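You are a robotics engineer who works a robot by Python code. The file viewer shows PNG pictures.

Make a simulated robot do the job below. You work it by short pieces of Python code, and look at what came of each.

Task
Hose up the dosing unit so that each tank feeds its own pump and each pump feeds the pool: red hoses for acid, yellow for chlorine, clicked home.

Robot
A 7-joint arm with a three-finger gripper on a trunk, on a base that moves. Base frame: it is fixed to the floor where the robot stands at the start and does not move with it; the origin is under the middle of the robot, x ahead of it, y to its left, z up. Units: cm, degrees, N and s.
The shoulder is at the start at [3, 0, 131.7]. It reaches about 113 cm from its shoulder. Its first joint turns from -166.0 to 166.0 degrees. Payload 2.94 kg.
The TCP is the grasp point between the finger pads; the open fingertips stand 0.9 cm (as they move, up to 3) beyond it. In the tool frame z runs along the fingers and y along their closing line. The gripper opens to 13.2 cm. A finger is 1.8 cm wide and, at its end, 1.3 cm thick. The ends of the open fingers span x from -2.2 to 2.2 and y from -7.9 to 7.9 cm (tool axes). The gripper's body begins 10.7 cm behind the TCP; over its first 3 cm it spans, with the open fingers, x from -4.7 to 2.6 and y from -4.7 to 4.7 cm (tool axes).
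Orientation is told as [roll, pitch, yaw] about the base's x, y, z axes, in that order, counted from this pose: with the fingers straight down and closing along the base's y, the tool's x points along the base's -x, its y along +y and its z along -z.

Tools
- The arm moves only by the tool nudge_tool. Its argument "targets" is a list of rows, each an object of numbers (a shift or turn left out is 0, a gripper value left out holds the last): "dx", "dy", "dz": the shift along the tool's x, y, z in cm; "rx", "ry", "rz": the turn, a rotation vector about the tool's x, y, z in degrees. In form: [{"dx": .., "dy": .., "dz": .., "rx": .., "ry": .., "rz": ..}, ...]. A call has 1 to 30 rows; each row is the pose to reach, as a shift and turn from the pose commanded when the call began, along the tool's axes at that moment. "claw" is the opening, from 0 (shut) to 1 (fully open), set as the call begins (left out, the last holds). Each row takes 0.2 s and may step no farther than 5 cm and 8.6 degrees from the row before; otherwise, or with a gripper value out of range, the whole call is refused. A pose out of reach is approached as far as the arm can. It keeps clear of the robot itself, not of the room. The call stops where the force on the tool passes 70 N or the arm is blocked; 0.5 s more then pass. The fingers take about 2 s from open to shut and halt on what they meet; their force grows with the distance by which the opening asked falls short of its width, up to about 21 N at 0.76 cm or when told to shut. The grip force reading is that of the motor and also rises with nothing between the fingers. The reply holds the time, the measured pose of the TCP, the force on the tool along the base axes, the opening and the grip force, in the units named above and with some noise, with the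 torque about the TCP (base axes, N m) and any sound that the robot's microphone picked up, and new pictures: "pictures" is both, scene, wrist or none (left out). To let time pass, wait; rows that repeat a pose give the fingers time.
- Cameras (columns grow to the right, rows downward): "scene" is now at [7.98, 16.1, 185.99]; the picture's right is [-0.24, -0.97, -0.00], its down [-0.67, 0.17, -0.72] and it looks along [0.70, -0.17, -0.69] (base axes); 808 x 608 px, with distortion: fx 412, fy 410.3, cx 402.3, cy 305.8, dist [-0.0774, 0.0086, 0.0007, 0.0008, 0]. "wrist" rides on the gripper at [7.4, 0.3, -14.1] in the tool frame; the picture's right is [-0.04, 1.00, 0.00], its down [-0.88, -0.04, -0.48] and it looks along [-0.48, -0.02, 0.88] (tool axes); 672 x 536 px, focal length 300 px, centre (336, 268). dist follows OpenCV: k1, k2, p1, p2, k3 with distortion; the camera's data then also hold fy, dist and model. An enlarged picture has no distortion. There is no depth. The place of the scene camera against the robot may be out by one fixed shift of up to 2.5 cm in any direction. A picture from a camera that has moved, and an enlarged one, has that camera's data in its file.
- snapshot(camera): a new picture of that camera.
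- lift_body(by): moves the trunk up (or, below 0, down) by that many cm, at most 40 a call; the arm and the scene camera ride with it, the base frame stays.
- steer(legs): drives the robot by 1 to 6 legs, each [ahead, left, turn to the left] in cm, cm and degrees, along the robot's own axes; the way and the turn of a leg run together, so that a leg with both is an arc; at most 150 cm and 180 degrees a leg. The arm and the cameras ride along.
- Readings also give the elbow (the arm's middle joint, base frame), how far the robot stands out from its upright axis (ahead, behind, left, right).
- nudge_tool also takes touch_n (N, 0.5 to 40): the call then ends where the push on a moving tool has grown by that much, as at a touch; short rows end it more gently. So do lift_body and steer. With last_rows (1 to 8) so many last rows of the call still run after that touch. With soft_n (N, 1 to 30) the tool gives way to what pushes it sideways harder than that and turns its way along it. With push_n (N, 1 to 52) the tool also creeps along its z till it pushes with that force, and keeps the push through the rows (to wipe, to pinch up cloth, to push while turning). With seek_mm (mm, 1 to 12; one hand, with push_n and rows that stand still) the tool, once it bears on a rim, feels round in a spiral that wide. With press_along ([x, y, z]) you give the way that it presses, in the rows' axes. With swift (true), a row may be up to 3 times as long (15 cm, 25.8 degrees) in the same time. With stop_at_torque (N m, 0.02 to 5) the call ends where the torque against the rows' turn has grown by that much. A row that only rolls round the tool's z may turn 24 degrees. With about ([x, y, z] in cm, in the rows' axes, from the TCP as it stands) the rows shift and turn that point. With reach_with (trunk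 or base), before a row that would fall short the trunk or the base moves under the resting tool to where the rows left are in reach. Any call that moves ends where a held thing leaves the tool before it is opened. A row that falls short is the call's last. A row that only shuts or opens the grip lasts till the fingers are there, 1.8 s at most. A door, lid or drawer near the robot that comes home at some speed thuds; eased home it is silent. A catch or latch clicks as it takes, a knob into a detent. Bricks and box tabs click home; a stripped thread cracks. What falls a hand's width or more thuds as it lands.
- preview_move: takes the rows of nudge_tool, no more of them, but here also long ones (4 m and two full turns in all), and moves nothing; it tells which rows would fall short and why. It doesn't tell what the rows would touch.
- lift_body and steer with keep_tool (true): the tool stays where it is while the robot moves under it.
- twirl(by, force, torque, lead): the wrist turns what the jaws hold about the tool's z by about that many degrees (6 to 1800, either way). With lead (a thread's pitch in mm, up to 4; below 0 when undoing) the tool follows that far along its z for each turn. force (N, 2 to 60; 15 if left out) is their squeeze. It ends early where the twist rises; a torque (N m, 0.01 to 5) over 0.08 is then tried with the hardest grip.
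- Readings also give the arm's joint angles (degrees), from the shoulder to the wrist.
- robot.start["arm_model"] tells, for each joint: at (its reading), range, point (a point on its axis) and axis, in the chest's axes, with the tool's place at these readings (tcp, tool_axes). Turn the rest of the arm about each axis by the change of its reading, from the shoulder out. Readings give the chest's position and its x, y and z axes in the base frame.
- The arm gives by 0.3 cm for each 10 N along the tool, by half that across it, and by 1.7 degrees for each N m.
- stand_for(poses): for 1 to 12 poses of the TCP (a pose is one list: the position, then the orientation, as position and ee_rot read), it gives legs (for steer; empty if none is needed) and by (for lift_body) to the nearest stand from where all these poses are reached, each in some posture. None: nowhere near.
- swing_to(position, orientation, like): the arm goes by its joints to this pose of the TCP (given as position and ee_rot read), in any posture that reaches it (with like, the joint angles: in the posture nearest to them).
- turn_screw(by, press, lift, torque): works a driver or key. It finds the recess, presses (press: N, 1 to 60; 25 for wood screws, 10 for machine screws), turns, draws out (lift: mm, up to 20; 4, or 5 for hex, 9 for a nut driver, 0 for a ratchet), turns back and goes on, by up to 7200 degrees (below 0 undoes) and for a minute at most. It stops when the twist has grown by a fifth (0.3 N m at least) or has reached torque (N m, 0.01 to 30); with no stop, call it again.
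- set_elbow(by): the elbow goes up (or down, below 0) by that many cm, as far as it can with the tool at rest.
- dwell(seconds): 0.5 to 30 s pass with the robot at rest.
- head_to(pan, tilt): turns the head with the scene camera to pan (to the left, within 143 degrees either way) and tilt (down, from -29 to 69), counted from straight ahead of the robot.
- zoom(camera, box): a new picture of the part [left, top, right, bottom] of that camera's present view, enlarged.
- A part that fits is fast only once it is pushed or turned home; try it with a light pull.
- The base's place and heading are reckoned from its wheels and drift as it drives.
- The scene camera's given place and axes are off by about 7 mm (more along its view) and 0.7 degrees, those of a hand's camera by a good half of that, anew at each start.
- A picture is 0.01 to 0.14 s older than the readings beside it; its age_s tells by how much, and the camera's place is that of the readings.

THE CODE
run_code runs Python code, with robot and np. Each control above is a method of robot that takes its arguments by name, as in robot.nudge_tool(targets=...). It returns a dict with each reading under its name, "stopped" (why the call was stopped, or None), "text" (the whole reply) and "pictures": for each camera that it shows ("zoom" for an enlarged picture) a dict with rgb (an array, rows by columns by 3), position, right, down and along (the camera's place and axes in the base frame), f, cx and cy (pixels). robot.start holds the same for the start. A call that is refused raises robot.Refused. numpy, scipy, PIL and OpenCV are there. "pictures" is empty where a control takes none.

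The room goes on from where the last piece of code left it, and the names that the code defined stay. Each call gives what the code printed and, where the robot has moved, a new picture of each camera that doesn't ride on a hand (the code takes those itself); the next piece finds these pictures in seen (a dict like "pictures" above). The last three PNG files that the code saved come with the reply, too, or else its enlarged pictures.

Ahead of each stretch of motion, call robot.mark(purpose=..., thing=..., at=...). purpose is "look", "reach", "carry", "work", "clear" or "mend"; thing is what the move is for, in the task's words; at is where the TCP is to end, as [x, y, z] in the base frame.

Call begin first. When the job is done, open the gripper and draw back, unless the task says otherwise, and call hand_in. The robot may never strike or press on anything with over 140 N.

Request:
begin()

```text
The code runs in /workdir/runs/start0.
time: 0.0
position: [38.5, -36.66, 105.97]
ee_rot: [0.0, 0.1, 0.1]
contact_force: [0.1, 0.2, 0.3]
ft_torque: [0.02, 0.01, -0.02]
gripper_width: 13.19
finger_force: 0.1
joint angles: [46.0, 13.9, 33.4, 99.7, 0.1, 32.8, -46.1]
elbow: [20.36, -17.79, 165.6]
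trunk travel left (down, up): [-38.1, 15.9]
robot x, y, heading: [-0.08, 0.01, 0.3]
stands out: [45.2, 27.0, 27.0, 45.4]
chest position: [0.54, -0.16, 131.72]
chest axes: [[1.0, 0.0, -0.0033], [0.0, 1.0, 0.0019], [0.0033, -0.0019, 1.0]]
head pan, tilt: [-13.8, 43.4]
at 0 s; pictures: scene
```

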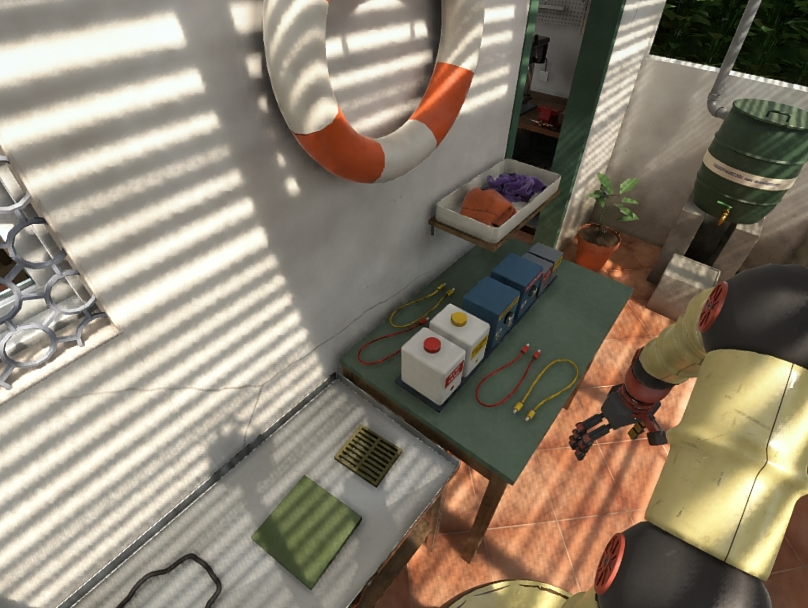

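```python
print(robot.start.keys())
print(robot.start['arm_model'])
for k,v in robot.start['pictures'].items():
    print(k,{a:b for a,b in v.items() if a!='rgb'})
z1=robot.zoom(camera='scene',box=[340,230,640,455])
z2=robot.zoom(camera='scene',box=[390,295,530,415])
z3=robot.zoom(camera='scene',box=[460,235,580,345])
print(z1['text'])
print({a:b for a,b in z1['pictures']['zoom'].items() if a!='rgb'}, z1['pictures']['zoom']['rgb'].shape)
```

```text
dict_keys(['stopped', 'text', 'time', 'position', 'ee_rot', 'contact_force', 'ft_torque', 'gripper_width', 'finger_force', 'joint angles', 'elbow', 'trunk travel left (down, up)', 'robot x, y, heading', 'stands out', 'chest position', 'chest axes', 'head pan, tilt', 'pictures', 'arm_model'])
{'at': [45.98, 13.93, 33.44, 99.74, 0.1, 32.75, -46.06], 'range': [[-164.0, 164.0], [-84.0, 118.0], [-26.0, 95.0], [2.0, 147.0], [-164.0, 164.0], [-115.0, 115.0], [-172.0, 172.0]], 'point': [[2.62, 0.22, -17.68], [2.57, 0.25, 0.12], [6.24, -3.58, 21.84], [19.59, -17.41, 33.99], [27.03, -25.1, 25.19], [37.69, -36.1, 1.67], [37.73, -36.12, -5.33]], 'axis': [[0.0033, -0.0019, -1.0], [0.7191, 0.6949, 0.001], [0.7191, 0.6949, 0.001], [0.7191, 0.6949, 0.001], [0.38, -0.392, -0.8378], [0.7201, 0.6939, 0.002], [0.0055, -0.0029, -1.0]], 'slides': [False, False, False, False, False, False, False], 'tcp': [37.84, -36.17, -25.12], 'tool_axes': [[-1.0, -0.0001, -0.0055], [-0.0001, 1.0, -0.0029], [0.0055, -0.0029, -1.0]]}
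scene {'position': array([  7.98,  16.1 , 185.99]), 'right': array([-0.2384, -0.9712, -0.0011]), 'down': array([-0.6693,  0.1651, -0.7244]), 'along': array([ 0.7037, -0.172 , -0.6894]), 'f': 412.0, 'cx': 402.3, 'cy': 305.8, 'fy': 410.3, 'dist': array([-0.0774,  0.0086,  0.0007,  0.0008,  0.    ]), 'model': 'radial', 'age_s': 0.023}
wrist {'position': array([ 31.09, -36.28, 120.04]), 'right': array([0.0443, 0.9991, 0.0028]), 'down': array([ 0.8795, -0.0403,  0.4741]), 'along': array([ 0.4738, -0.0185, -0.8805]), 'f': 300.3, 'cx': 336.0, 'cy': 268.0, 'age_s': 0.029}
2.61 times; it has an f, cx and cy of its own
{'position': array([  7.98,  16.1 , 185.99]), 'right': array([-0.2384, -0.9712, -0.0011]), 'down': array([-0.6693,  0.1651, -0.7244]), 'along': array([ 0.7037, -0.172 , -0.6894]), 'f': 1074.8, 'cx': 165.1, 'cy': 204.5, 'age_s': 0.023} (609, 808, 3)
at 0 s; pictures: 002_zoom.png, 003_zoom.png, 004_zoom.png
```

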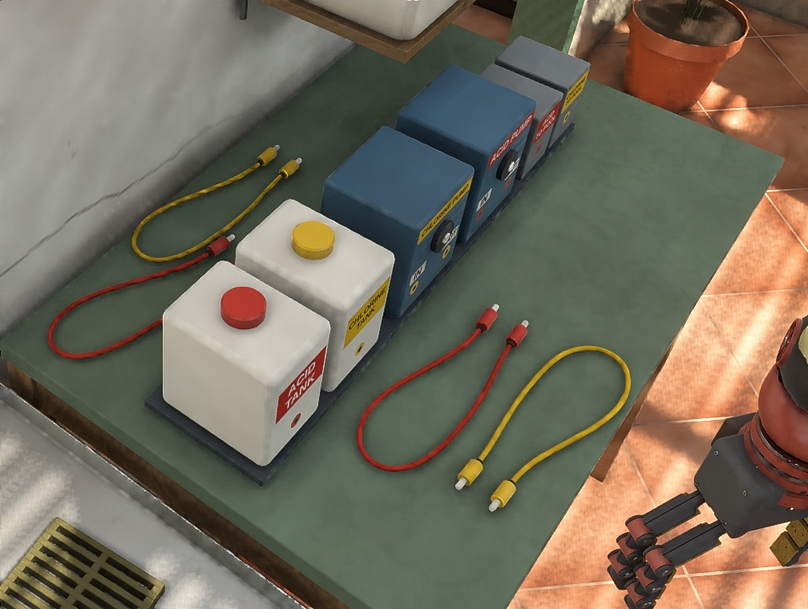

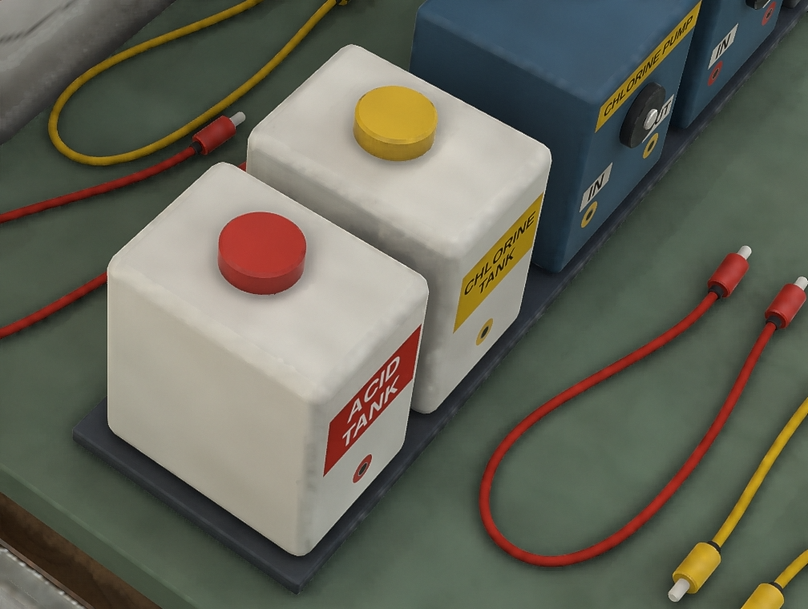

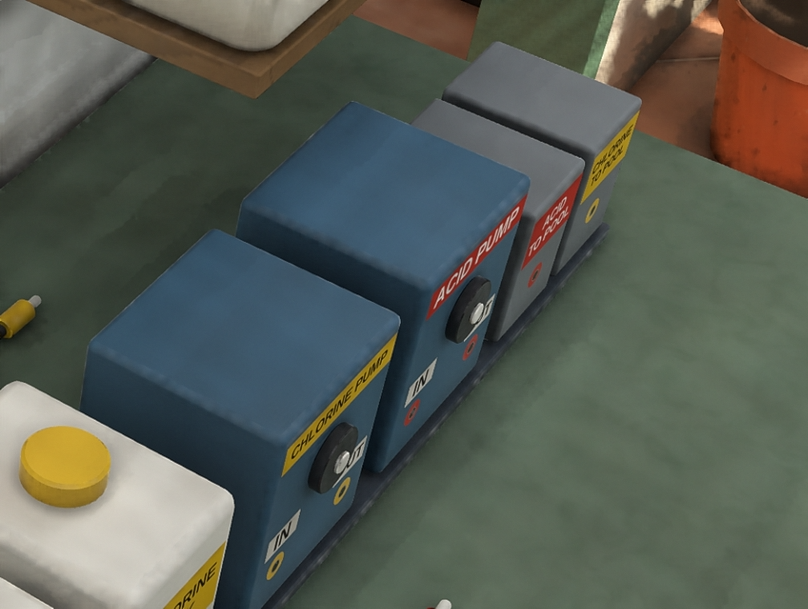

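```python
import cv2
from PIL import Image
from scipy.spatial.transform import Rotation as Rot
def save(p,name,scale=1):
    im=Image.fromarray(p['rgb'] if isinstance(p,dict) else p)
    if scale!=1: im=im.resize((int(im.width*scale),int(im.height*scale)),Image.LANCZOS)
    im.save(name)
def ray(p,u,v):
    fx=p['f']; fy=p.get('fy',fx)
    if 'dist' in p and p['dist'] is not None:
        K=np.array([[fx,0,p['cx']],[0,fy,p['cy']],[0,0,1]])
        x,y=cv2.undistortPoints(np.array([[[u,v]]],float),K,np.array(p['dist'],float))[0,0]
    else:
        x=(u-p['cx'])/fx; y=(v-p['cy'])/fy
    d=np.array(p['along'])+x*np.array(p['right'])+y*np.array(p['down'])
    return np.array(p['position'],float),d/np.linalg.norm(d)
def atz(p,u,v,z):
    o,d=ray(p,u,v); return o+d*(z-o[2])/d[2]
def proj(p,X):
    X=np.array(X,float)-p['position']
    c=np.array([X@p['right'],X@p['down'],X@p['along']])
    fx=p['f']; fy=p.get('fy',fx)
    if 'dist' in p and p['dist'] is not None:
        K=np.array([[fx,0,p['cx']],[0,fy,p['cy']],[0,0,1]])
        return cv2.projectPoints(c[None],np.zeros(3),np.zeros(3),K,np.array(p['dist'],float))[0][0,0]
    return np.array([p['cx']+fx*c[0]/c[2],p['cy']+fy*c[1]/c[2]])
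def tri(obs):
    A=np.zeros((3,3));b=np.zeros(3)
    rs=[ray(*o) for o in obs]
    for o,d in rs:
        M=np.eye(3)-np.outer(d,d);A+=M;b+=M@o
    X=np.linalg.solve(A,b)
    return X,[float(np.linalg.norm(np.cross(X-o,d))) for o,d in rs]
np.set_printoptions(precision=2,suppress=True)
S0=robot.start['pictures']['scene'];W0=robot.start['pictures']['wrist']
Z1=z1['pictures']['zoom'];Z2=z2['pictures']['zoom'];Z3=z3['pictures']['zoom']
save(W0,'w0.png',1.5); save(S0,'s0.png',2)
print(atz(S0,469,561,0))
for z in (70,75,80,85):
    print(z,[atz(S0,*uv,z) for uv in [(512,483),(633,288),(340,358),(500,480)]])
```

```text
[ 45.75 -20.63   0.  ]
70 [array([ 47.6 , -25.62,  70.  ]), array([ 113.26, -113.74,   70.  ]), array([105.1 ,  15.57,  70.  ]), array([ 49.3 , -22.64,  70.  ])]
75 [array([ 45.9 , -23.82,  75.  ]), array([ 108.72, -108.14,   75.  ]), array([100.91,  15.59,  75.  ]), array([ 47.52, -20.97,  75.  ])]
80 [array([ 44.19, -22.02,  80.  ]), array([ 104.18, -102.55,   80.  ]), array([96.72, 15.61, 80.  ]), array([ 45.74, -19.3 ,  80.  ])]
85 [array([ 42.48, -20.23,  85.  ]), array([ 99.64, -96.95,  85.  ]), array([92.54, 15.64, 85.  ]), array([ 43.95, -17.63,  85.  ])]
at 0 s; pictures: w0.png, s0.png
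```

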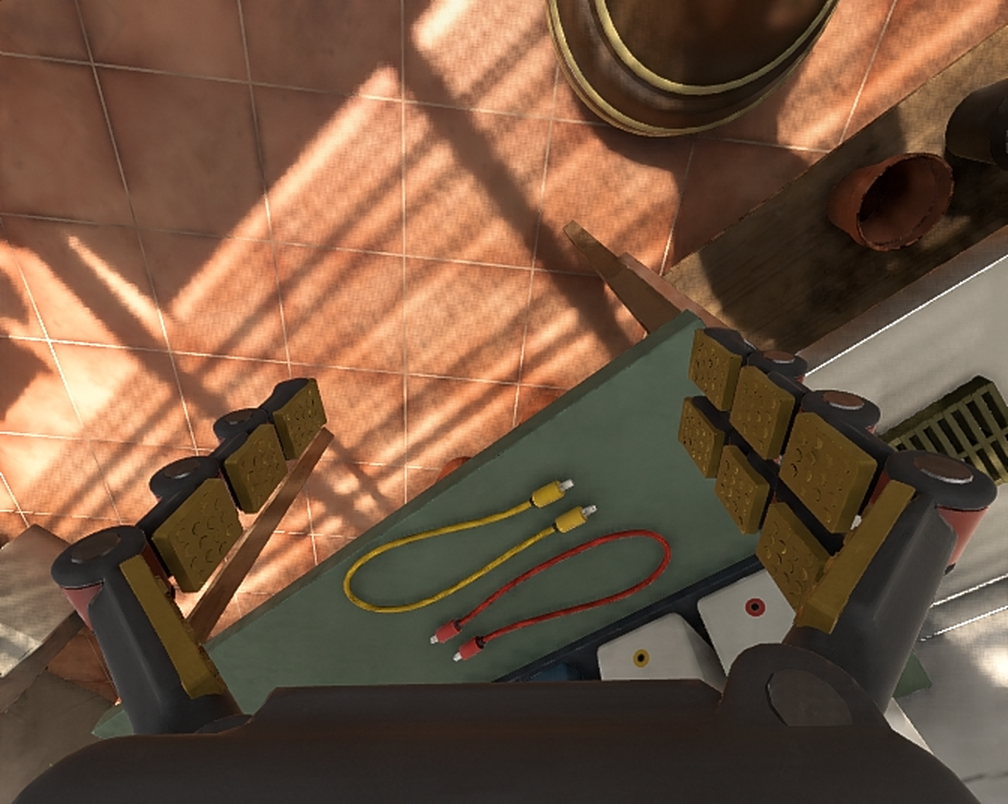

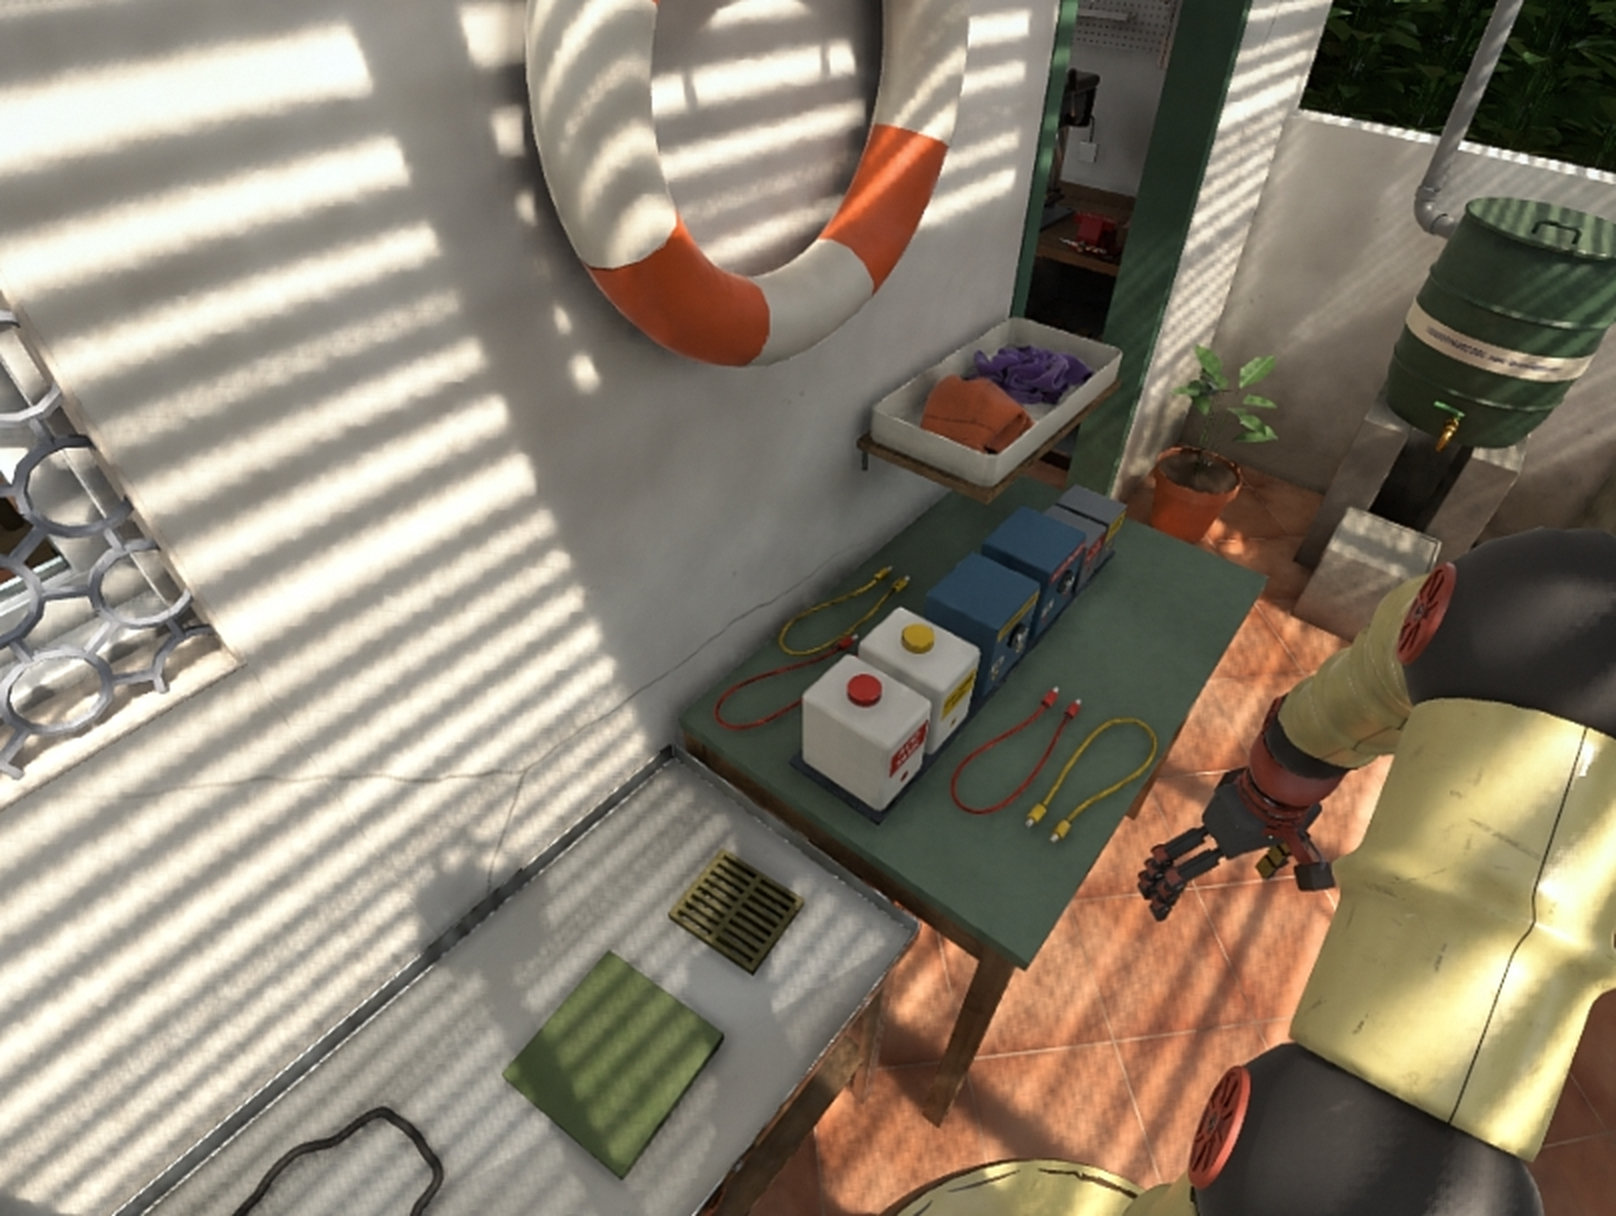

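```python
pairs={'y1':((547,493),(503,493)),'y2':((570,519),(470,472)),'r1':((448,631),(517,333)),'r2':((470,650),(487,318)),'AT':((755,607),(296,421)),'CT':((641,658),(360,350))}
for k,(w,s) in pairs.items():
    print(k,tri([(W0,w[0]/1.5,w[1]/1.5),(Z1,*s)]))
print(tri([(W0,700/1.5,318/1.5),(S0,512,482)]))
a=robot.zoom(camera='wrist',box=[220,300,460,460])
b=robot.zoom(camera='wrist',box=[390,360,530,470])
c=robot.zoom(camera='scene',box=[345,270,475,375])
WZa=a['pictures']['zoom'];WZb=b['pictures']['zoom'];Z4=c['pictures']['zoom']
```

```text
y1 (array([ 59.18, -33.16,  85.92]), [0.36626838489310143, 0.36626838489310054])
y2 (array([ 62.31, -30.86,  86.12]), [0.43773326699893583, 0.43773326699894527])
r1 (array([ 77.94, -44.37,  86.92]), [0.4256430768089856, 0.4256430768089827])
r2 (array([ 80.85, -41.95,  87.23]), [0.5950113054959348, 0.5950113054959355])
AT (array([ 69.91, -13.44,  90.9 ]), [0.45812845844913064, 0.45812845844915523])
CT (array([ 77.23, -23.63,  91.  ]), [0.5372327412164539, 0.5372327412164488])
(array([ 43.12, -20.62,  84.24]), [0.13566224712524264, 0.13566224712523717])
at 0 s; pictures: 005_zoom.png, 006_zoom.png, 007_zoom.png
```

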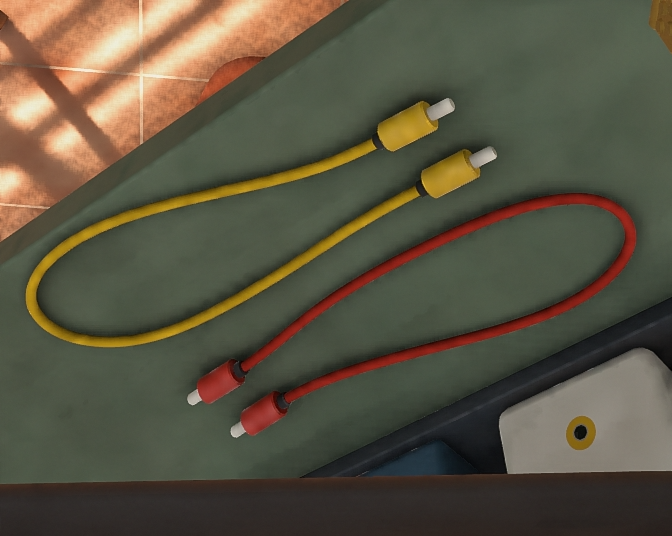

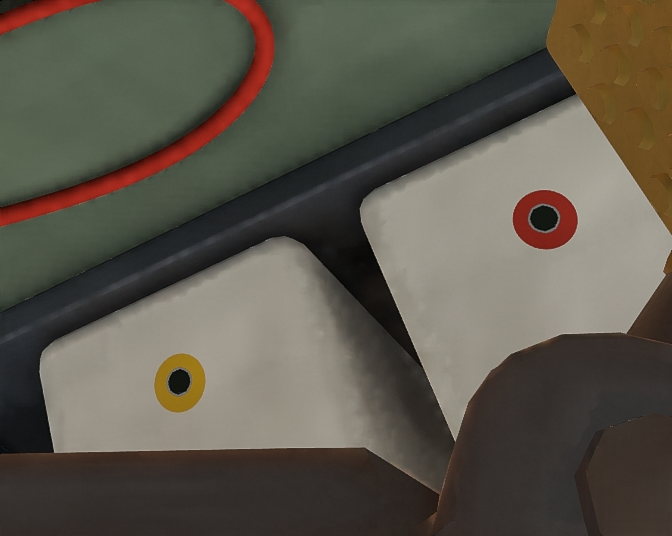

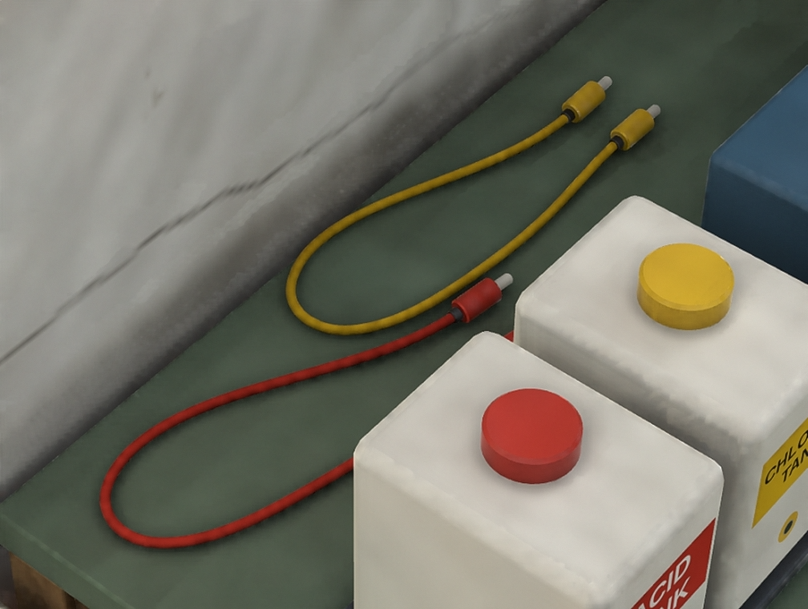

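```python
zt=85.0
O=atz(S0,512,482,zt);B=atz(S0,633,288,zt);C=atz(S0,340,358,zt)
U=(B-O)/np.linalg.norm(B-O);N=np.cross([0,0,1],U)
print(O,B,C,U,N,np.degrees(np.arctan2(N[1],N[0])))
def T(X): X=np.array(X);return np.array([(X-O)@U,(X-O)@N,X[2]])
print(T(B),T(C))
zs=90.3
for k,(p,uv) in {'AT':(Z2,(362,468)),'CT':(Z2,(484,331)),'CI':(Z2,(589,214)),'CO':(Z2,(650,147)),'AI':(Z3,(411,413)),'AO':(Z3,(470,348)),'AP':(Z3,(535,275)),'CP':(Z3,(592,210))}.items():
    print(k,T(atz(p,*uv,zs)))
hoses={'Yf':(Z1,[(510,480),(530,462),(570,441),(605,422),(626,396),(626,368),(605,350),(575,350),(545,368),(515,402),(495,437),(480,459)]),
'Rf':(Z1,[(510,346),(492,374),(470,415),(445,447),(415,466),(385,466),(363,450),(361,425),(378,398),(410,376),(455,352),(480,331)]),
'Yb':(Z4,[(570,117),(520,148),(450,177),(380,205),(325,235),(297,270),(292,300),(315,325),(360,329),(420,308),(480,268),(540,222),(580,182),(617,145)]),
'Rb':(Z4,[(457,316),(400,344),(320,371),(240,393),(170,422),(120,462),(105,500),(125,534),(175,542),(240,524),(300,494),(352,464),(440,400),(515,335)])}
for k,(p,l) in hoses.items():
    P=np.array([T(atz(p,*uv,zt+0.6)) for uv in l]);print(k,np.linalg.norm(np.diff(P,axis=0),axis=1).sum());print(P[:,:2].T)
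for k,(p,a,b) in {'Yf1':(Z1,(510,480),(493,510)),'Yf2':(Z1,(480,459),(457,488)),'Rf1':(Z1,(510,346),(526,321)),'Rf2':(Z1,(480,331),(497,305)),'Yb1':(Z4,(570,117),(609,78)),'Yb2':(Z4,(617,145),(658,107)),'Rb1':(Z4,(457,316),(510,277))}.items():
    print(k,T(atz(p,*a,zt+1)),T(atz(p,*b,zt+1)))
# base plate corners
for uv in [(300,592),(74,436)]: print(T(atz(Z2,*uv,zt+1)))
print(T(atz(Z3,609,225,zt+1)))
```

```text
[ 42.72 -20.33  85.  ] [ 99.64 -96.95  85.  ] [92.54 15.64 85.  ] [ 0.6 -0.8 -0. ] [ 0.8  0.6 -0. ] 36.611579614283556
[95.45 -0.   85.  ] [ 0.84 61.44 85.  ]
AT [10.61 26.02 90.3 ]
CT [23.21 25.98 90.3 ]
CI [35.29 25.91 90.3 ]
CO [42.86 25.82 90.3 ]
AI [51.64 25.87 90.3 ]
AO [59.37 25.79 90.3 ]
AP [68.6  25.76 90.3 ]
CP [77.36 25.78 90.3 ]
Yf 51.29816407037812
[[21.83 25.25 30.53 35.38 40.31 44.17 45.17 42.91 38.16 31.48 25.75 22.15]
 [ 5.6   4.95  2.76  0.82  0.42  2.01  4.99  7.73  9.3   9.8   9.36  9.3 ]]
Rf 52.656853600219776
[[38.56 33.42 26.63 21.09 16.89 14.83 15.04 17.69 22.06 27.11 33.59 38.38]
 [13.95 13.66 12.89 12.98 14.29 16.79 19.69 21.61 22.08 20.86 18.55 17.79]]
Yb 53.12604355911312
[[46.31 41.91 36.98 32.25 28.08 24.72 22.64 21.96 23.38 26.93 31.82 37.29
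  41.76 46.03]
 [56.12 56.82 58.57 60.33 61.23 60.59 59.18 56.82 54.59 52.95 52.26 51.85
  52.06 52.27]]
Rb 55.03463838499695
[[27.8  23.93 19.37 15.19 11.06  7.16  4.69  3.69  5.    8.12 11.76 15.2
  22.   28.74]
 [50.88 52.04 54.25 56.66 58.23 58.37 57.13 54.67 52.23 50.36 49.23 48.4
  47.58 47.34]]
Yf1 [21.54  5.56 86.  ] [17.15  5.28 86.  ]
Yf2 [21.86  9.24 86.  ] [17.09  9.43 86.  ]
Rf1 [38.21 13.87 86.  ] [42.98 14.14 86.  ]
Rf2 [38.02 17.7  86.  ] [43.09 18.04 86.  ]
Yb1 [45.93 55.88 86.  ] [50.64 56.17 86.  ]
Yb2 [45.65 52.03 86.  ] [50.3 52.1 86. ]
Rb1 [27.49 50.65 86.  ] [32.02 50.19 86.  ]
[ 4.36 25.43 86.  ]
[ 4.39 41.84 86.  ]
[82.26 25.58 86.  ]
at 0 s; pictures: none, as the robot has not moved
```

```python
def zoom(cam,box): return robot.zoom(camera=cam,box=[int(round(x)) for x in box])['pictures']['zoom']
Z5=zoom('scene',[478,270,558,345])
Z6=zoom('scene',[555,365,690,470])
Z7=zoom('scene',[405,265,485,335])
Z8=zoom('scene',[410,140,580,270])
save(Z5,'a.png');save(Z6,'b.png');save(Z8,'c.png')
print(Z5['f'],Z5['rgb'].shape)
```

```text
3297.4 (609, 808, 3)
at 0 s; pictures: a.png, b.png, c.png
```

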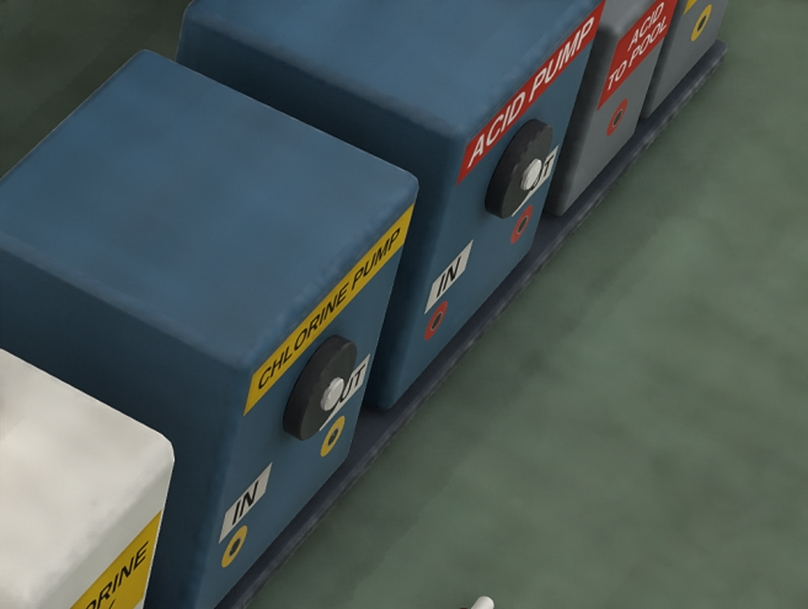

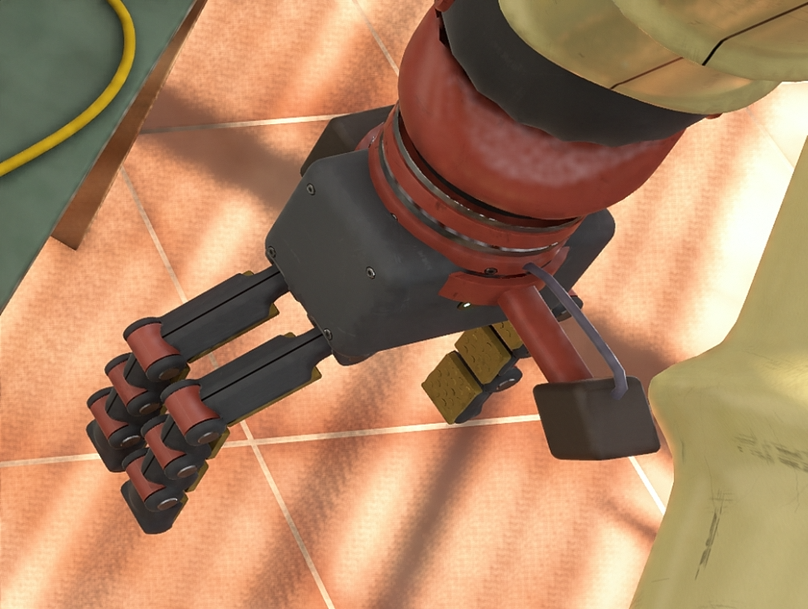

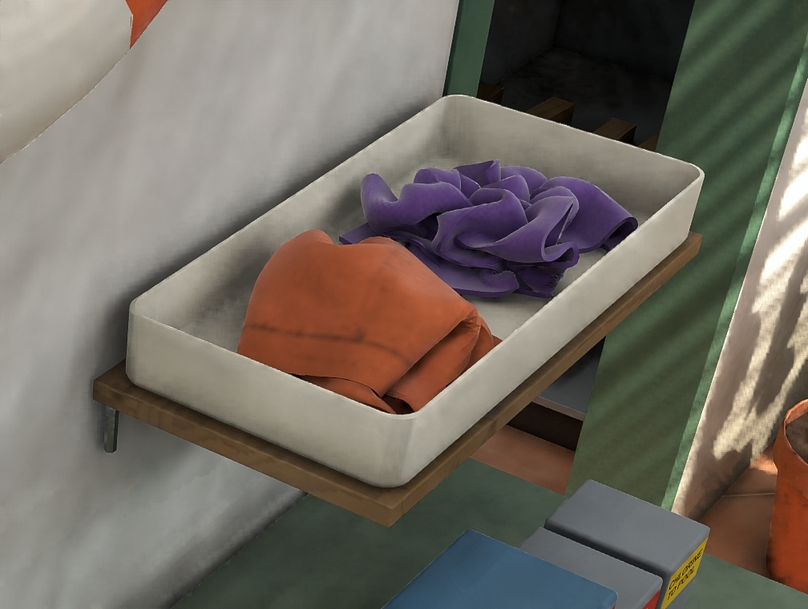

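```python
def atn(p,u,v,n):
    o,d=ray(p,u,v); return T(o+d*(n-(o-O)@N)/(d@N))
def Wd(t): return np.array([O[0],O[1],0])+t[0]*U+t[1]*N+np.array([0,0,t[2]])
a=atn(Z8,93,382,64);print('shelf wall corner',a)
print(T(atz(Z8,390,506,a[2])),T(atz(Z8,702,237,a[2])))
print('ring',atn(S0,372,183,58),atn(S0,265,50,58),atn(S0,483,20,58))
print('pump top',atn(Z5,243,366,26),atn(Z5,417,185,26),'bottom',atn(Z5,386,409,26),atn(Z5,345,462,26))
print('sock',atn(Z5,234,546,26),atn(Z5,332,436,26))
for n in (25.2,24.8,24.4): print(n,'hub',atn(Z5,334,394,n),'disc',atn(Z5,327,390,n),atn(Z5,345,338,n),atn(Z5,308,439,n))
print('tank top',atn(Z2,320,400,26),atn(Z2,428,288,26))
tgt=Wd([42,-32,0]);th=np.radians(36.6-0.3)
d=tgt[:2]-np.array([-0.08,0.01]);d=Rot.from_euler('z',-0.3,degrees=True).as_matrix()[:2,:2]@d
V=np.array([[np.sin(th),-(1-np.cos(th))],[1-np.cos(th),np.sin(th)]])/th
leg=np.linalg.solve(V,d);print(tgt,leg)
```

```text
shelf wall corner [ 48.5  64.  111.4]
[ 48.8   38.76 111.4 ] [ 98.86  38.32 111.4 ]
ring [ 16.07  58.   139.66] [ -6.9   58.   172.24] [ 60.47  58.   169.29]
pump top [ 32.27  26.   102.43] [ 45.53  26.   102.01] bottom [48.97 26.   87.06] [45.65 26.   86.54]
sock [35.5  26.   90.04] [43.31 26.   89.97]
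25.2 hub [40.01 25.2  95.48] disc [39.14 25.2  96.38] [39.65 25.2  98.76] [38.42 25.2  94.25]
24.8 hub [38.86 24.8  96.63] disc [38.   24.8  97.52] [38.51 24.8  99.88] [37.29 24.8  95.42]
24.4 hub [37.71 24.4  97.79] disc [36.86 24.4  98.66] [ 37.37  24.4  100.99] [36.16 24.4  96.59]
tank top [  5.17  26.   102.12] [ 15.08  26.   101.7 ]
[ 42.08 -73.13  -0.  ] [ 17.13 -84.12]
at 0 s; pictures: none, as the robot has not moved
```

```python
robot.mark(purpose='reach',thing='dosing unit and hoses',at=[float(x) for x in Wd([78.7,6.5,106])])
r=robot.steer(legs=[[float(leg[0]),float(leg[1]),36.3]])
print(r['text'])
W1=robot.snapshot(camera='wrist')['pictures']['wrist'];save(W1,'w.png',1.5)
```

```text
time: 4.8
position: [94.66, -80.17, 106.14]
ee_rot: [0.0, 0.1, 36.9]
contact_force: [-0.2, 0.7, -0.1]
ft_torque: [0.03, -0.01, -0.02]
gripper_width: 13.19
finger_force: 0.1
joint angles: [45.9, 13.8, 33.4, 99.8, 0.0, 32.8, -46.0]
elbow: [68.73, -76.37, 165.68]
trunk travel left (down, up): [-38.1, 15.9]
robot x, y, heading: [41.81, -74.36, 36.7]
stands out: [45.2, 27.7, 27.2, 45.2]
chest position: [42.31, -74.21, 131.65]
chest axes: [[0.7988, 0.6016, -0.0031], [-0.6016, 0.7988, 0.0012], [0.0032, 0.0009, 1.0]]
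head pan, tilt: [-13.8, 43.4]
at 5 s; pictures: scene, w.png
```

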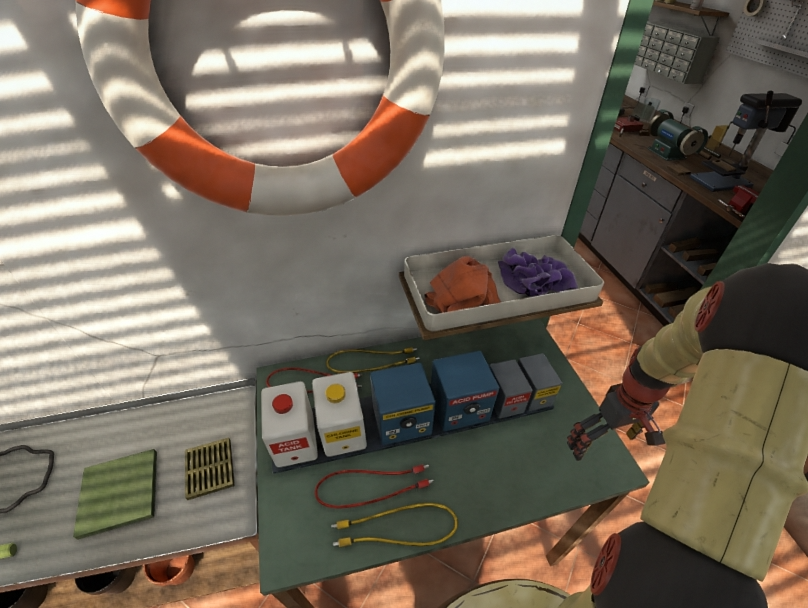

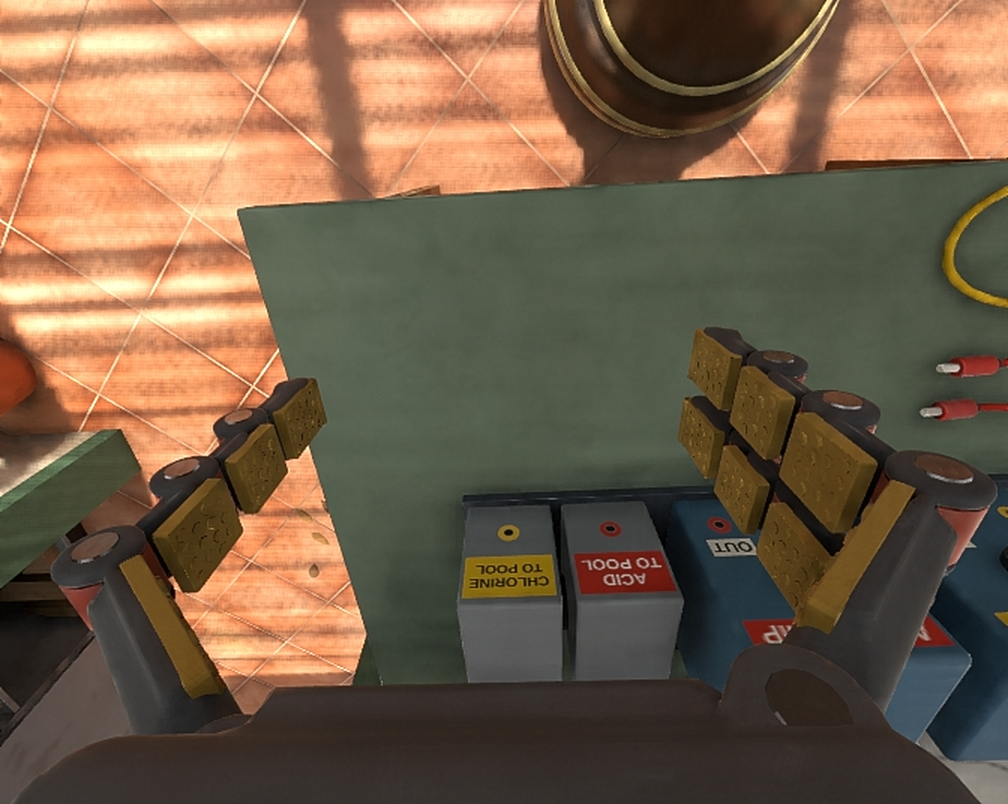

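```python
S1=seen['scene'];R1=r
A1=zoom('scene',[255,335,435,480]);A2=zoom('scene',[395,335,575,470]);A3=zoom('scene',[305,445,470,565])
save(A1,'a.png');save(A2,'b.png');save(A3,'c.png')
print({a:b for a,b in A1.items() if a!='rgb'})
print({a:b for a,b in W1.items() if a!='rgb'})
```

```text
{'position': array([ 38.48, -56.58, 185.98]), 'right': array([ 0.39, -0.92, -0.  ]), 'down': array([-0.63, -0.27, -0.72]), 'along': array([ 0.67,  0.29, -0.69]), 'f': 1675.1, 'cx': 643.6, 'cy': -119.4, 'age_s': 0.036}
{'position': array([ 88.47, -84.38, 120.2 ]), 'right': array([-0.57,  0.82,  0.  ]), 'down': array([0.73, 0.5 , 0.47]), 'along': array([ 0.39,  0.27, -0.88]), 'f': 300.3, 'cx': 336.0, 'cy': 268.0, 'age_s': 0.042}
at 5 s; pictures: a.png, b.png, c.png
```

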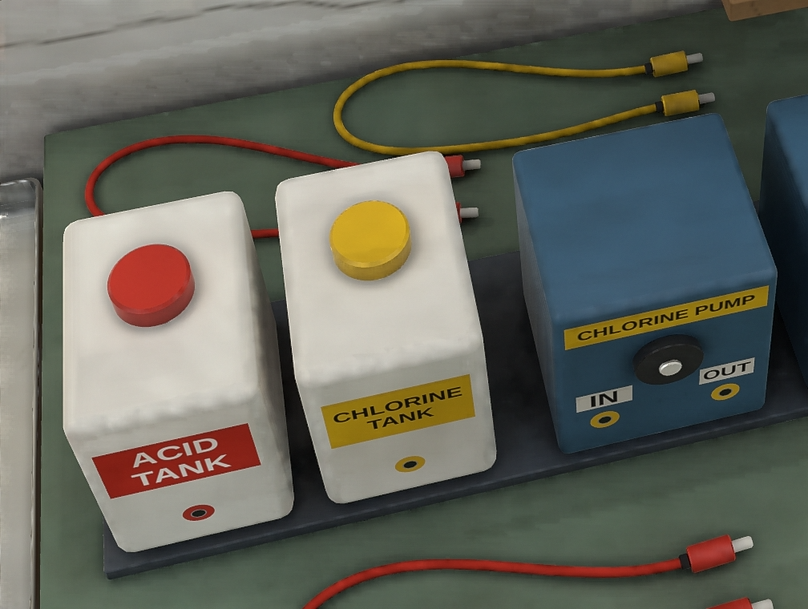

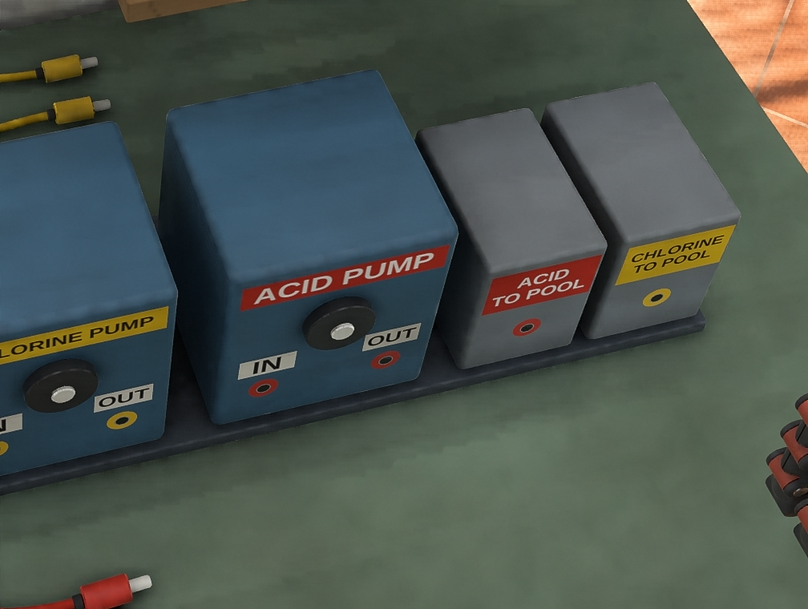

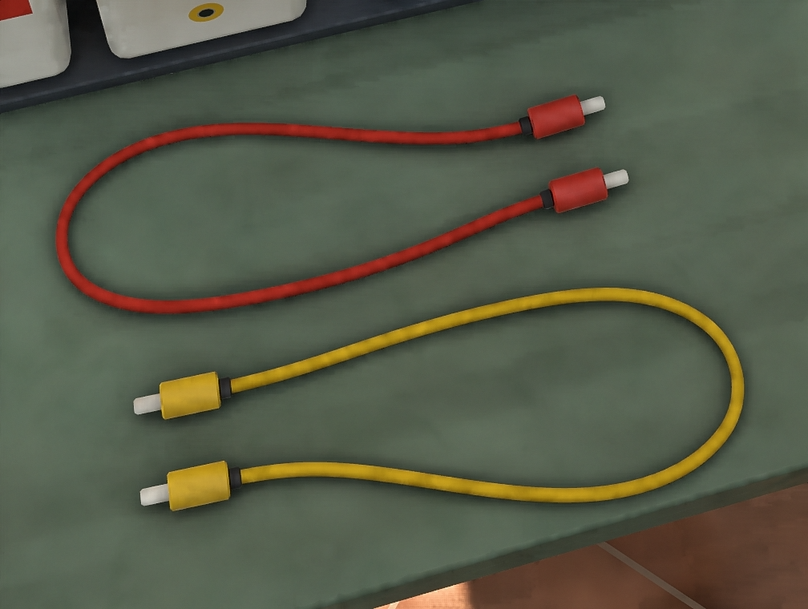

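```python
B1=zoom('wrist',[295,290,515,460]);B2=zoom('wrist',[540,200,672,305]);A4=zoom('scene',[380,225,620,380])
save(B1,'a.png');save(B2,'b.png');save(A4,'c.png')
```

```text
at 5 s; pictures: a.png, b.png, c.png
```

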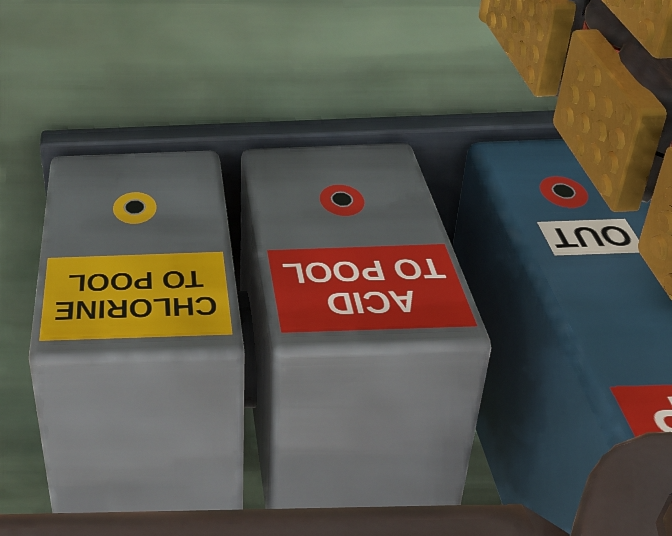

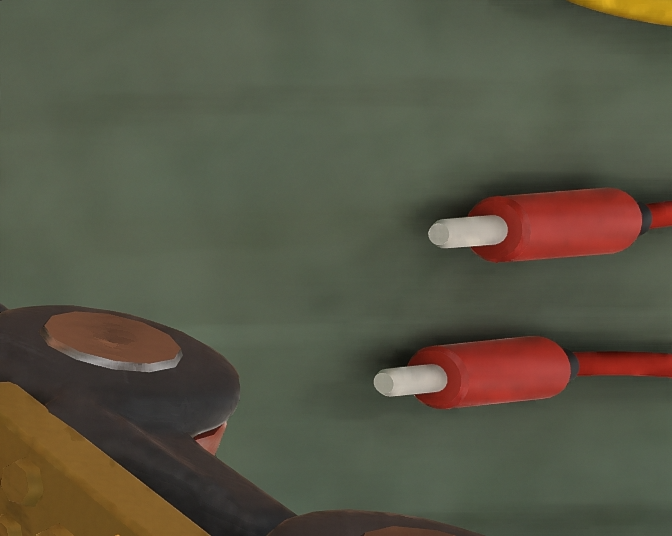

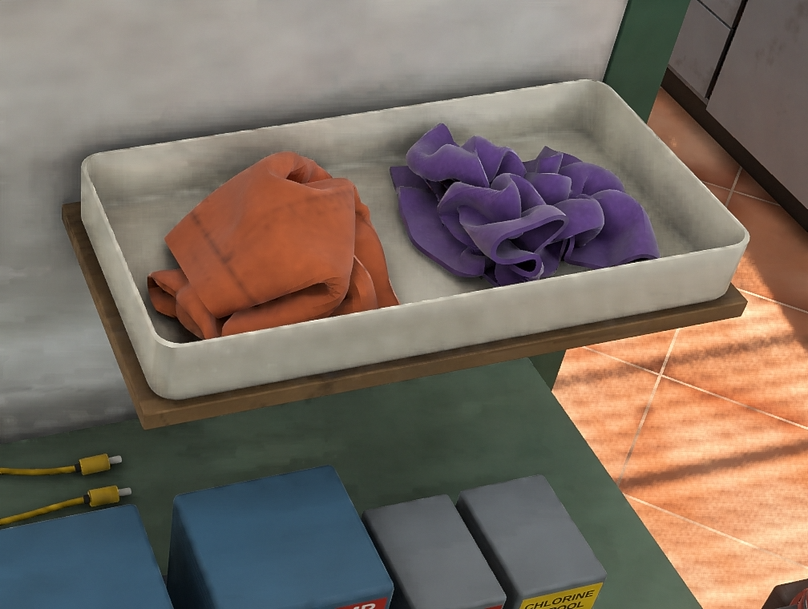

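```python
from scipy.optimize import least_squares
for p in (S0,Z1,Z2,Z3,Z4,Z5,Z6,Z7,Z8): p['cam']='s';p['stand']=0;p['id']='s0'
for p in (W0,WZa,WZb): p['cam']='w';p['stand']=0;p['id']='w0'
for p in (S1,A1,A2,A3,A4): p['cam']='s';p['stand']=1;p['id']='s1'
for p in (W1,B1,B2): p['cam']='w';p['stand']=1;p['id']='w1'
def hole(p,u,v,r=8):
    # centroid of dark hole near (u,v)
    g=p['rgb'].astype(float).max(2)
    for it in range(3):
        ui,vi=int(round(u)),int(round(v))
        w=g[max(vi-r,0):vi+r+1,max(ui-r,0):ui+r+1]
        yy,xx=np.mgrid[max(vi-r,0):vi+r+1,max(ui-r,0):ui+r+1];yy=yy[:w.shape[0],:w.shape[1]];xx=xx[:w.shape[0],:w.shape[1]]
        m=(xx-u)**2+(yy-v)**2<=r*r
        lo=np.percentile(w[m],3);hi=np.percentile(w[m],75)
        k=np.clip(((lo*0.35+hi*0.65)-w)/((hi-lo)*0.3),0,1)*m
        u,v=(k*xx).sum()/k.sum(),(k*yy).sum()/k.sum()
    return u,v
OBS=[]
def add(p,name,u,v,s=1.5): OBS.append((p,name,float(u),float(v),s))
for p,l,rr in [(Z2,{'AT':(362,468),'CT':(484,331),'CI':(589,214),'CO':(650,147)},0),(Z3,{'AI':(411,413),'AO':(470,348),'AP':(535,275),'CP':(592,210)},0),
 (WZb,{'AT':(544,218),'CT':(179,381)},20),(A1,{'AT':(199,513),'CT':(410,464),'CI':(605,420),'CO':(725,392)},0),(A2,{'CO':(122,420),'AI':(263,388),'AO':(386,360),'AP':(527,327),'CP':(657,298)},0),(B1,{'CP':(135,207),'AP':(342,199),'AO':(563,191)},14)]:
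    for k,uv in l.items():
        uv2=hole(p,*uv,rr) if rr else uv
        add(p,k,*uv2)
# plug tips (centre of end face)
add(WZa,'Yf1',453,104,2);add(WZa,'Yf2',495,153,2);add(WZa,'Rf1',191,400,3);add(WZa,'Rf2',234,433,3)
add(B2,'Rf1',439,234,2);add(B2,'Rf2',384,383,2)
add(A3,'Yf1',141,497);add(A3,'Yf2',134,406);add(A3,'Rf1',627,176);add(A3,'Rf2',604,103)
add(Z1,'Yf1',492,508);add(Z1,'Yf2',458,486);add(Z2,'Rf2',747,250,3);add(Z1,'Rf1',526,322,2)
add(Z4,'Yb1',608,79,2);add(Z4,'Yb2',657,108,2);add(Z4,'Rb1',509,278,2)
add(A1,'Yb1',702,58);add(A1,'Yb2',715,97);add(A1,'Rb1',481,164);add(A1,'Rb2',478,212)
add(Z8,'sh1',390,506,3);add(A4,'sh1',140,415,2);add(Z8,'sh2',93,382,3);add(A4,'sh2',62,205,2);add(Z8,'sh3',702,236,3);add(A4,'sh3',748,301,2)
add(W1,'tFR',238/1.5,209/1.5,1);add(S1,'tFR',647,481,1);add(S0,'tFR',633,288,1);add(S1,'tFL',261,593,1);add(S0,'tFL',512,481,1);add(A1,'tBL',45,136,2);add(Z1,'tBL',0,340,3)
SOCK=['AT','CT','CI','CO','AI','AO','AP','CP']
def rays_raw(p,u,v):
    # normalised image coords
    fx=p['f']; fy=p.get('fy',fx)
    if p.get('dist') is not None:
        K=np.array([[fx,0,p['cx']],[0,fy,p['cy']],[0,0,1]])
        return cv2.undistortPoints(np.array([[[u,v]]],float),K,np.array(p['dist'],float))[0,0]
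    return np.array([(u-p['cx'])/fx,(v-p['cy'])/fy])
PAR={'s':np.zeros(6),'w':np.zeros(6),'drift':np.zeros(3),'face':np.array([26.,0.,90.3]),'zt':np.array([85.])}
for k,u in zip(SOCK,[10.6,23.2,35.3,42.9,51.6,59.4,68.6,77.4]): PAR[k]=np.array([u])
for k,v in {'Yf1':(17,5.3),'Yf2':(17,9.4),'Rf1':(43,14),'Rf2':(43,18),'Yb1':(50.6,56),'Yb2':(50.3,52),'Rb1':(32,50),'Rb2':(31,46),'tFR':(95,0),'tFL':(0,0),'tBL':(0,61)}.items(): PAR[k]=np.array(v,float)
for k,v in {'sh1':(48,38,111),'sh2':(48,64,111),'sh3':(98,38,111)}.items(): PAR[k]=np.array(v,float)
RP=0.95
def campose(p,P=None):
    P=P or PAR
    Rm=np.column_stack([p['right'],p['down'],p['along']]);c=P[p['cam']].copy()
    if 'pp_'+p['id'] in P: c=c+P['pp_'+p['id']]
    o=p['position']+Rm@c[:3];Rm=Rm@Rot.from_rotvec(np.radians(c[3:])).as_matrix()
    if p['stand']==0:
        d=P['drift'];Rz=Rot.from_euler('z',d[2],degrees=True).as_matrix();o=Rz@o+np.array([d[0],d[1],0]);Rm=Rz@Rm
    return o,Rm
def cor(p):
    o,Rm=campose(p);q=dict(p);q.update(position=o,right=Rm[:,0],down=Rm[:,1],along=Rm[:,2]);return q
def LM(k,P=None):
    P=P or PAR;v=P[k]
    if k in SOCK: f=P['face'];return np.array([v[0],f[0]+np.tan(np.radians(f[1]))*(v[0]-44),f[2]])
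    if len(v)==2: return np.array([v[0],v[1],P['zt'][0]+(0 if k[0]=='t' else RP)])
    return v
EXTRA=[]
def BA(show=True):
    for o in OBS:
        PAR.setdefault('pp_'+o[0]['id'],np.zeros(6))
    keys=list(PAR);sz=[len(PAR[k]) for k in keys];off=np.cumsum([0]+sz)
    un=lambda x:{k:x[off[i]:off[i+1]] for i,k in enumerate(keys)}
    nn=[rays_raw(o[0],o[2],o[3]) for o in OBS]
    def res(x):
        P=un(x);out=[];cache={}
        for (p,k,u,v,s),m in zip(OBS,nn):
            if id(p) not in cache: cache[id(p)]=campose(p,P)
            o,Rm=cache[id(p)];c=Rm.T@(Wd(LM(k,P))-o)
            out.append((c[:2]/c[2]-m)*p['f']/s)
        out+= [P['s']/np.array([1.3,1.3,1.5,.6,.6,.6]),P['w']/np.array([.3,.3,.4,.35,.35,.35]),P['drift']/np.array([2,2,1.5])]
        for k in keys:
            if k.startswith('pp_'): out.append(P[k]/np.array([.04,.04,.04,.08,.08,.08]))
        for e in EXTRA: out.append(np.atleast_1d(e(P)))
        return np.concatenate(out)
    s=least_squares(res,np.concatenate([PAR[k] for k in keys]),loss='soft_l1',f_scale=2)
    PAR.update(un(s.x));sd=un(np.sqrt(np.diag(np.linalg.pinv(s.jac.T@s.jac))))
    if show:
        print('rms',np.sqrt((s.fun**2).mean()))
        for k in keys:
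            if not k.startswith('pp_'): print(k,PAR[k],'+-',sd[k])
        rr=s.fun[:2*len(OBS)].reshape(-1,2)
        for o,e in zip(OBS,rr):
            if np.abs(e).max()>2.2: print('big',o[0]['id'],o[1],e)
BA()
```

```text
rms 0.4067968276644332
s [ 0.28 -0.55 -0.84  0.17  0.12 -0.04] +- [0.77 0.55 1.12 0.16 0.27 0.25]
w [0.02 0.01 0.09 0.06 0.05 0.06] +- [0.3  0.29 0.4  0.23 0.24 0.27]
drift [ 0.72 -1.74  0.79] +- [0.89 0.82 0.13]
face [26.4   0.61 91.26] +- [0.57 0.33 0.65]
zt [86.42] +- [0.7]
AT [12.2] +- [1.01]
CT [24.83] +- [0.84]
CI [36.98] +- [0.68]
CO [44.72] +- [0.58]
AI [53.47] +- [0.49]
AO [61.29] +- [0.41]
AP [70.55] +- [0.36]
CP [79.29] +- [0.36]
Yf1 [18.7   5.58] +- [0.91 0.47]
Yf2 [18.8   9.49] +- [0.91 0.49]
Rf1 [44.49 14.47] +- [0.58 0.45]
Rf2 [44.26 18.44] +- [0.58 0.49]
Yb1 [51.43 56.58] +- [0.58 0.97]
Yb2 [51.31 52.56] +- [0.57 0.91]
Rb1 [32.97 50.41] +- [0.77 0.9 ]
Rb2 [32.06 46.29] +- [0.78 0.85]
tFR [97.03  0.92] +- [0.51 0.38]
tFL [ 2.25 -0.41] +- [1.16 0.55]
tBL [ 1.6  61.35] +- [1.22 1.11]
sh1 [ 47.04  37.76 114.86] +- [0.6  0.74 0.52]
sh2 [ 47.14  62.86 114.45] +- [0.67 1.1  0.55]
sh3 [ 96.98  38.55 114.52] +- [0.68 0.8  0.59]
at 5 s; pictures: none, as the robot has not moved
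```

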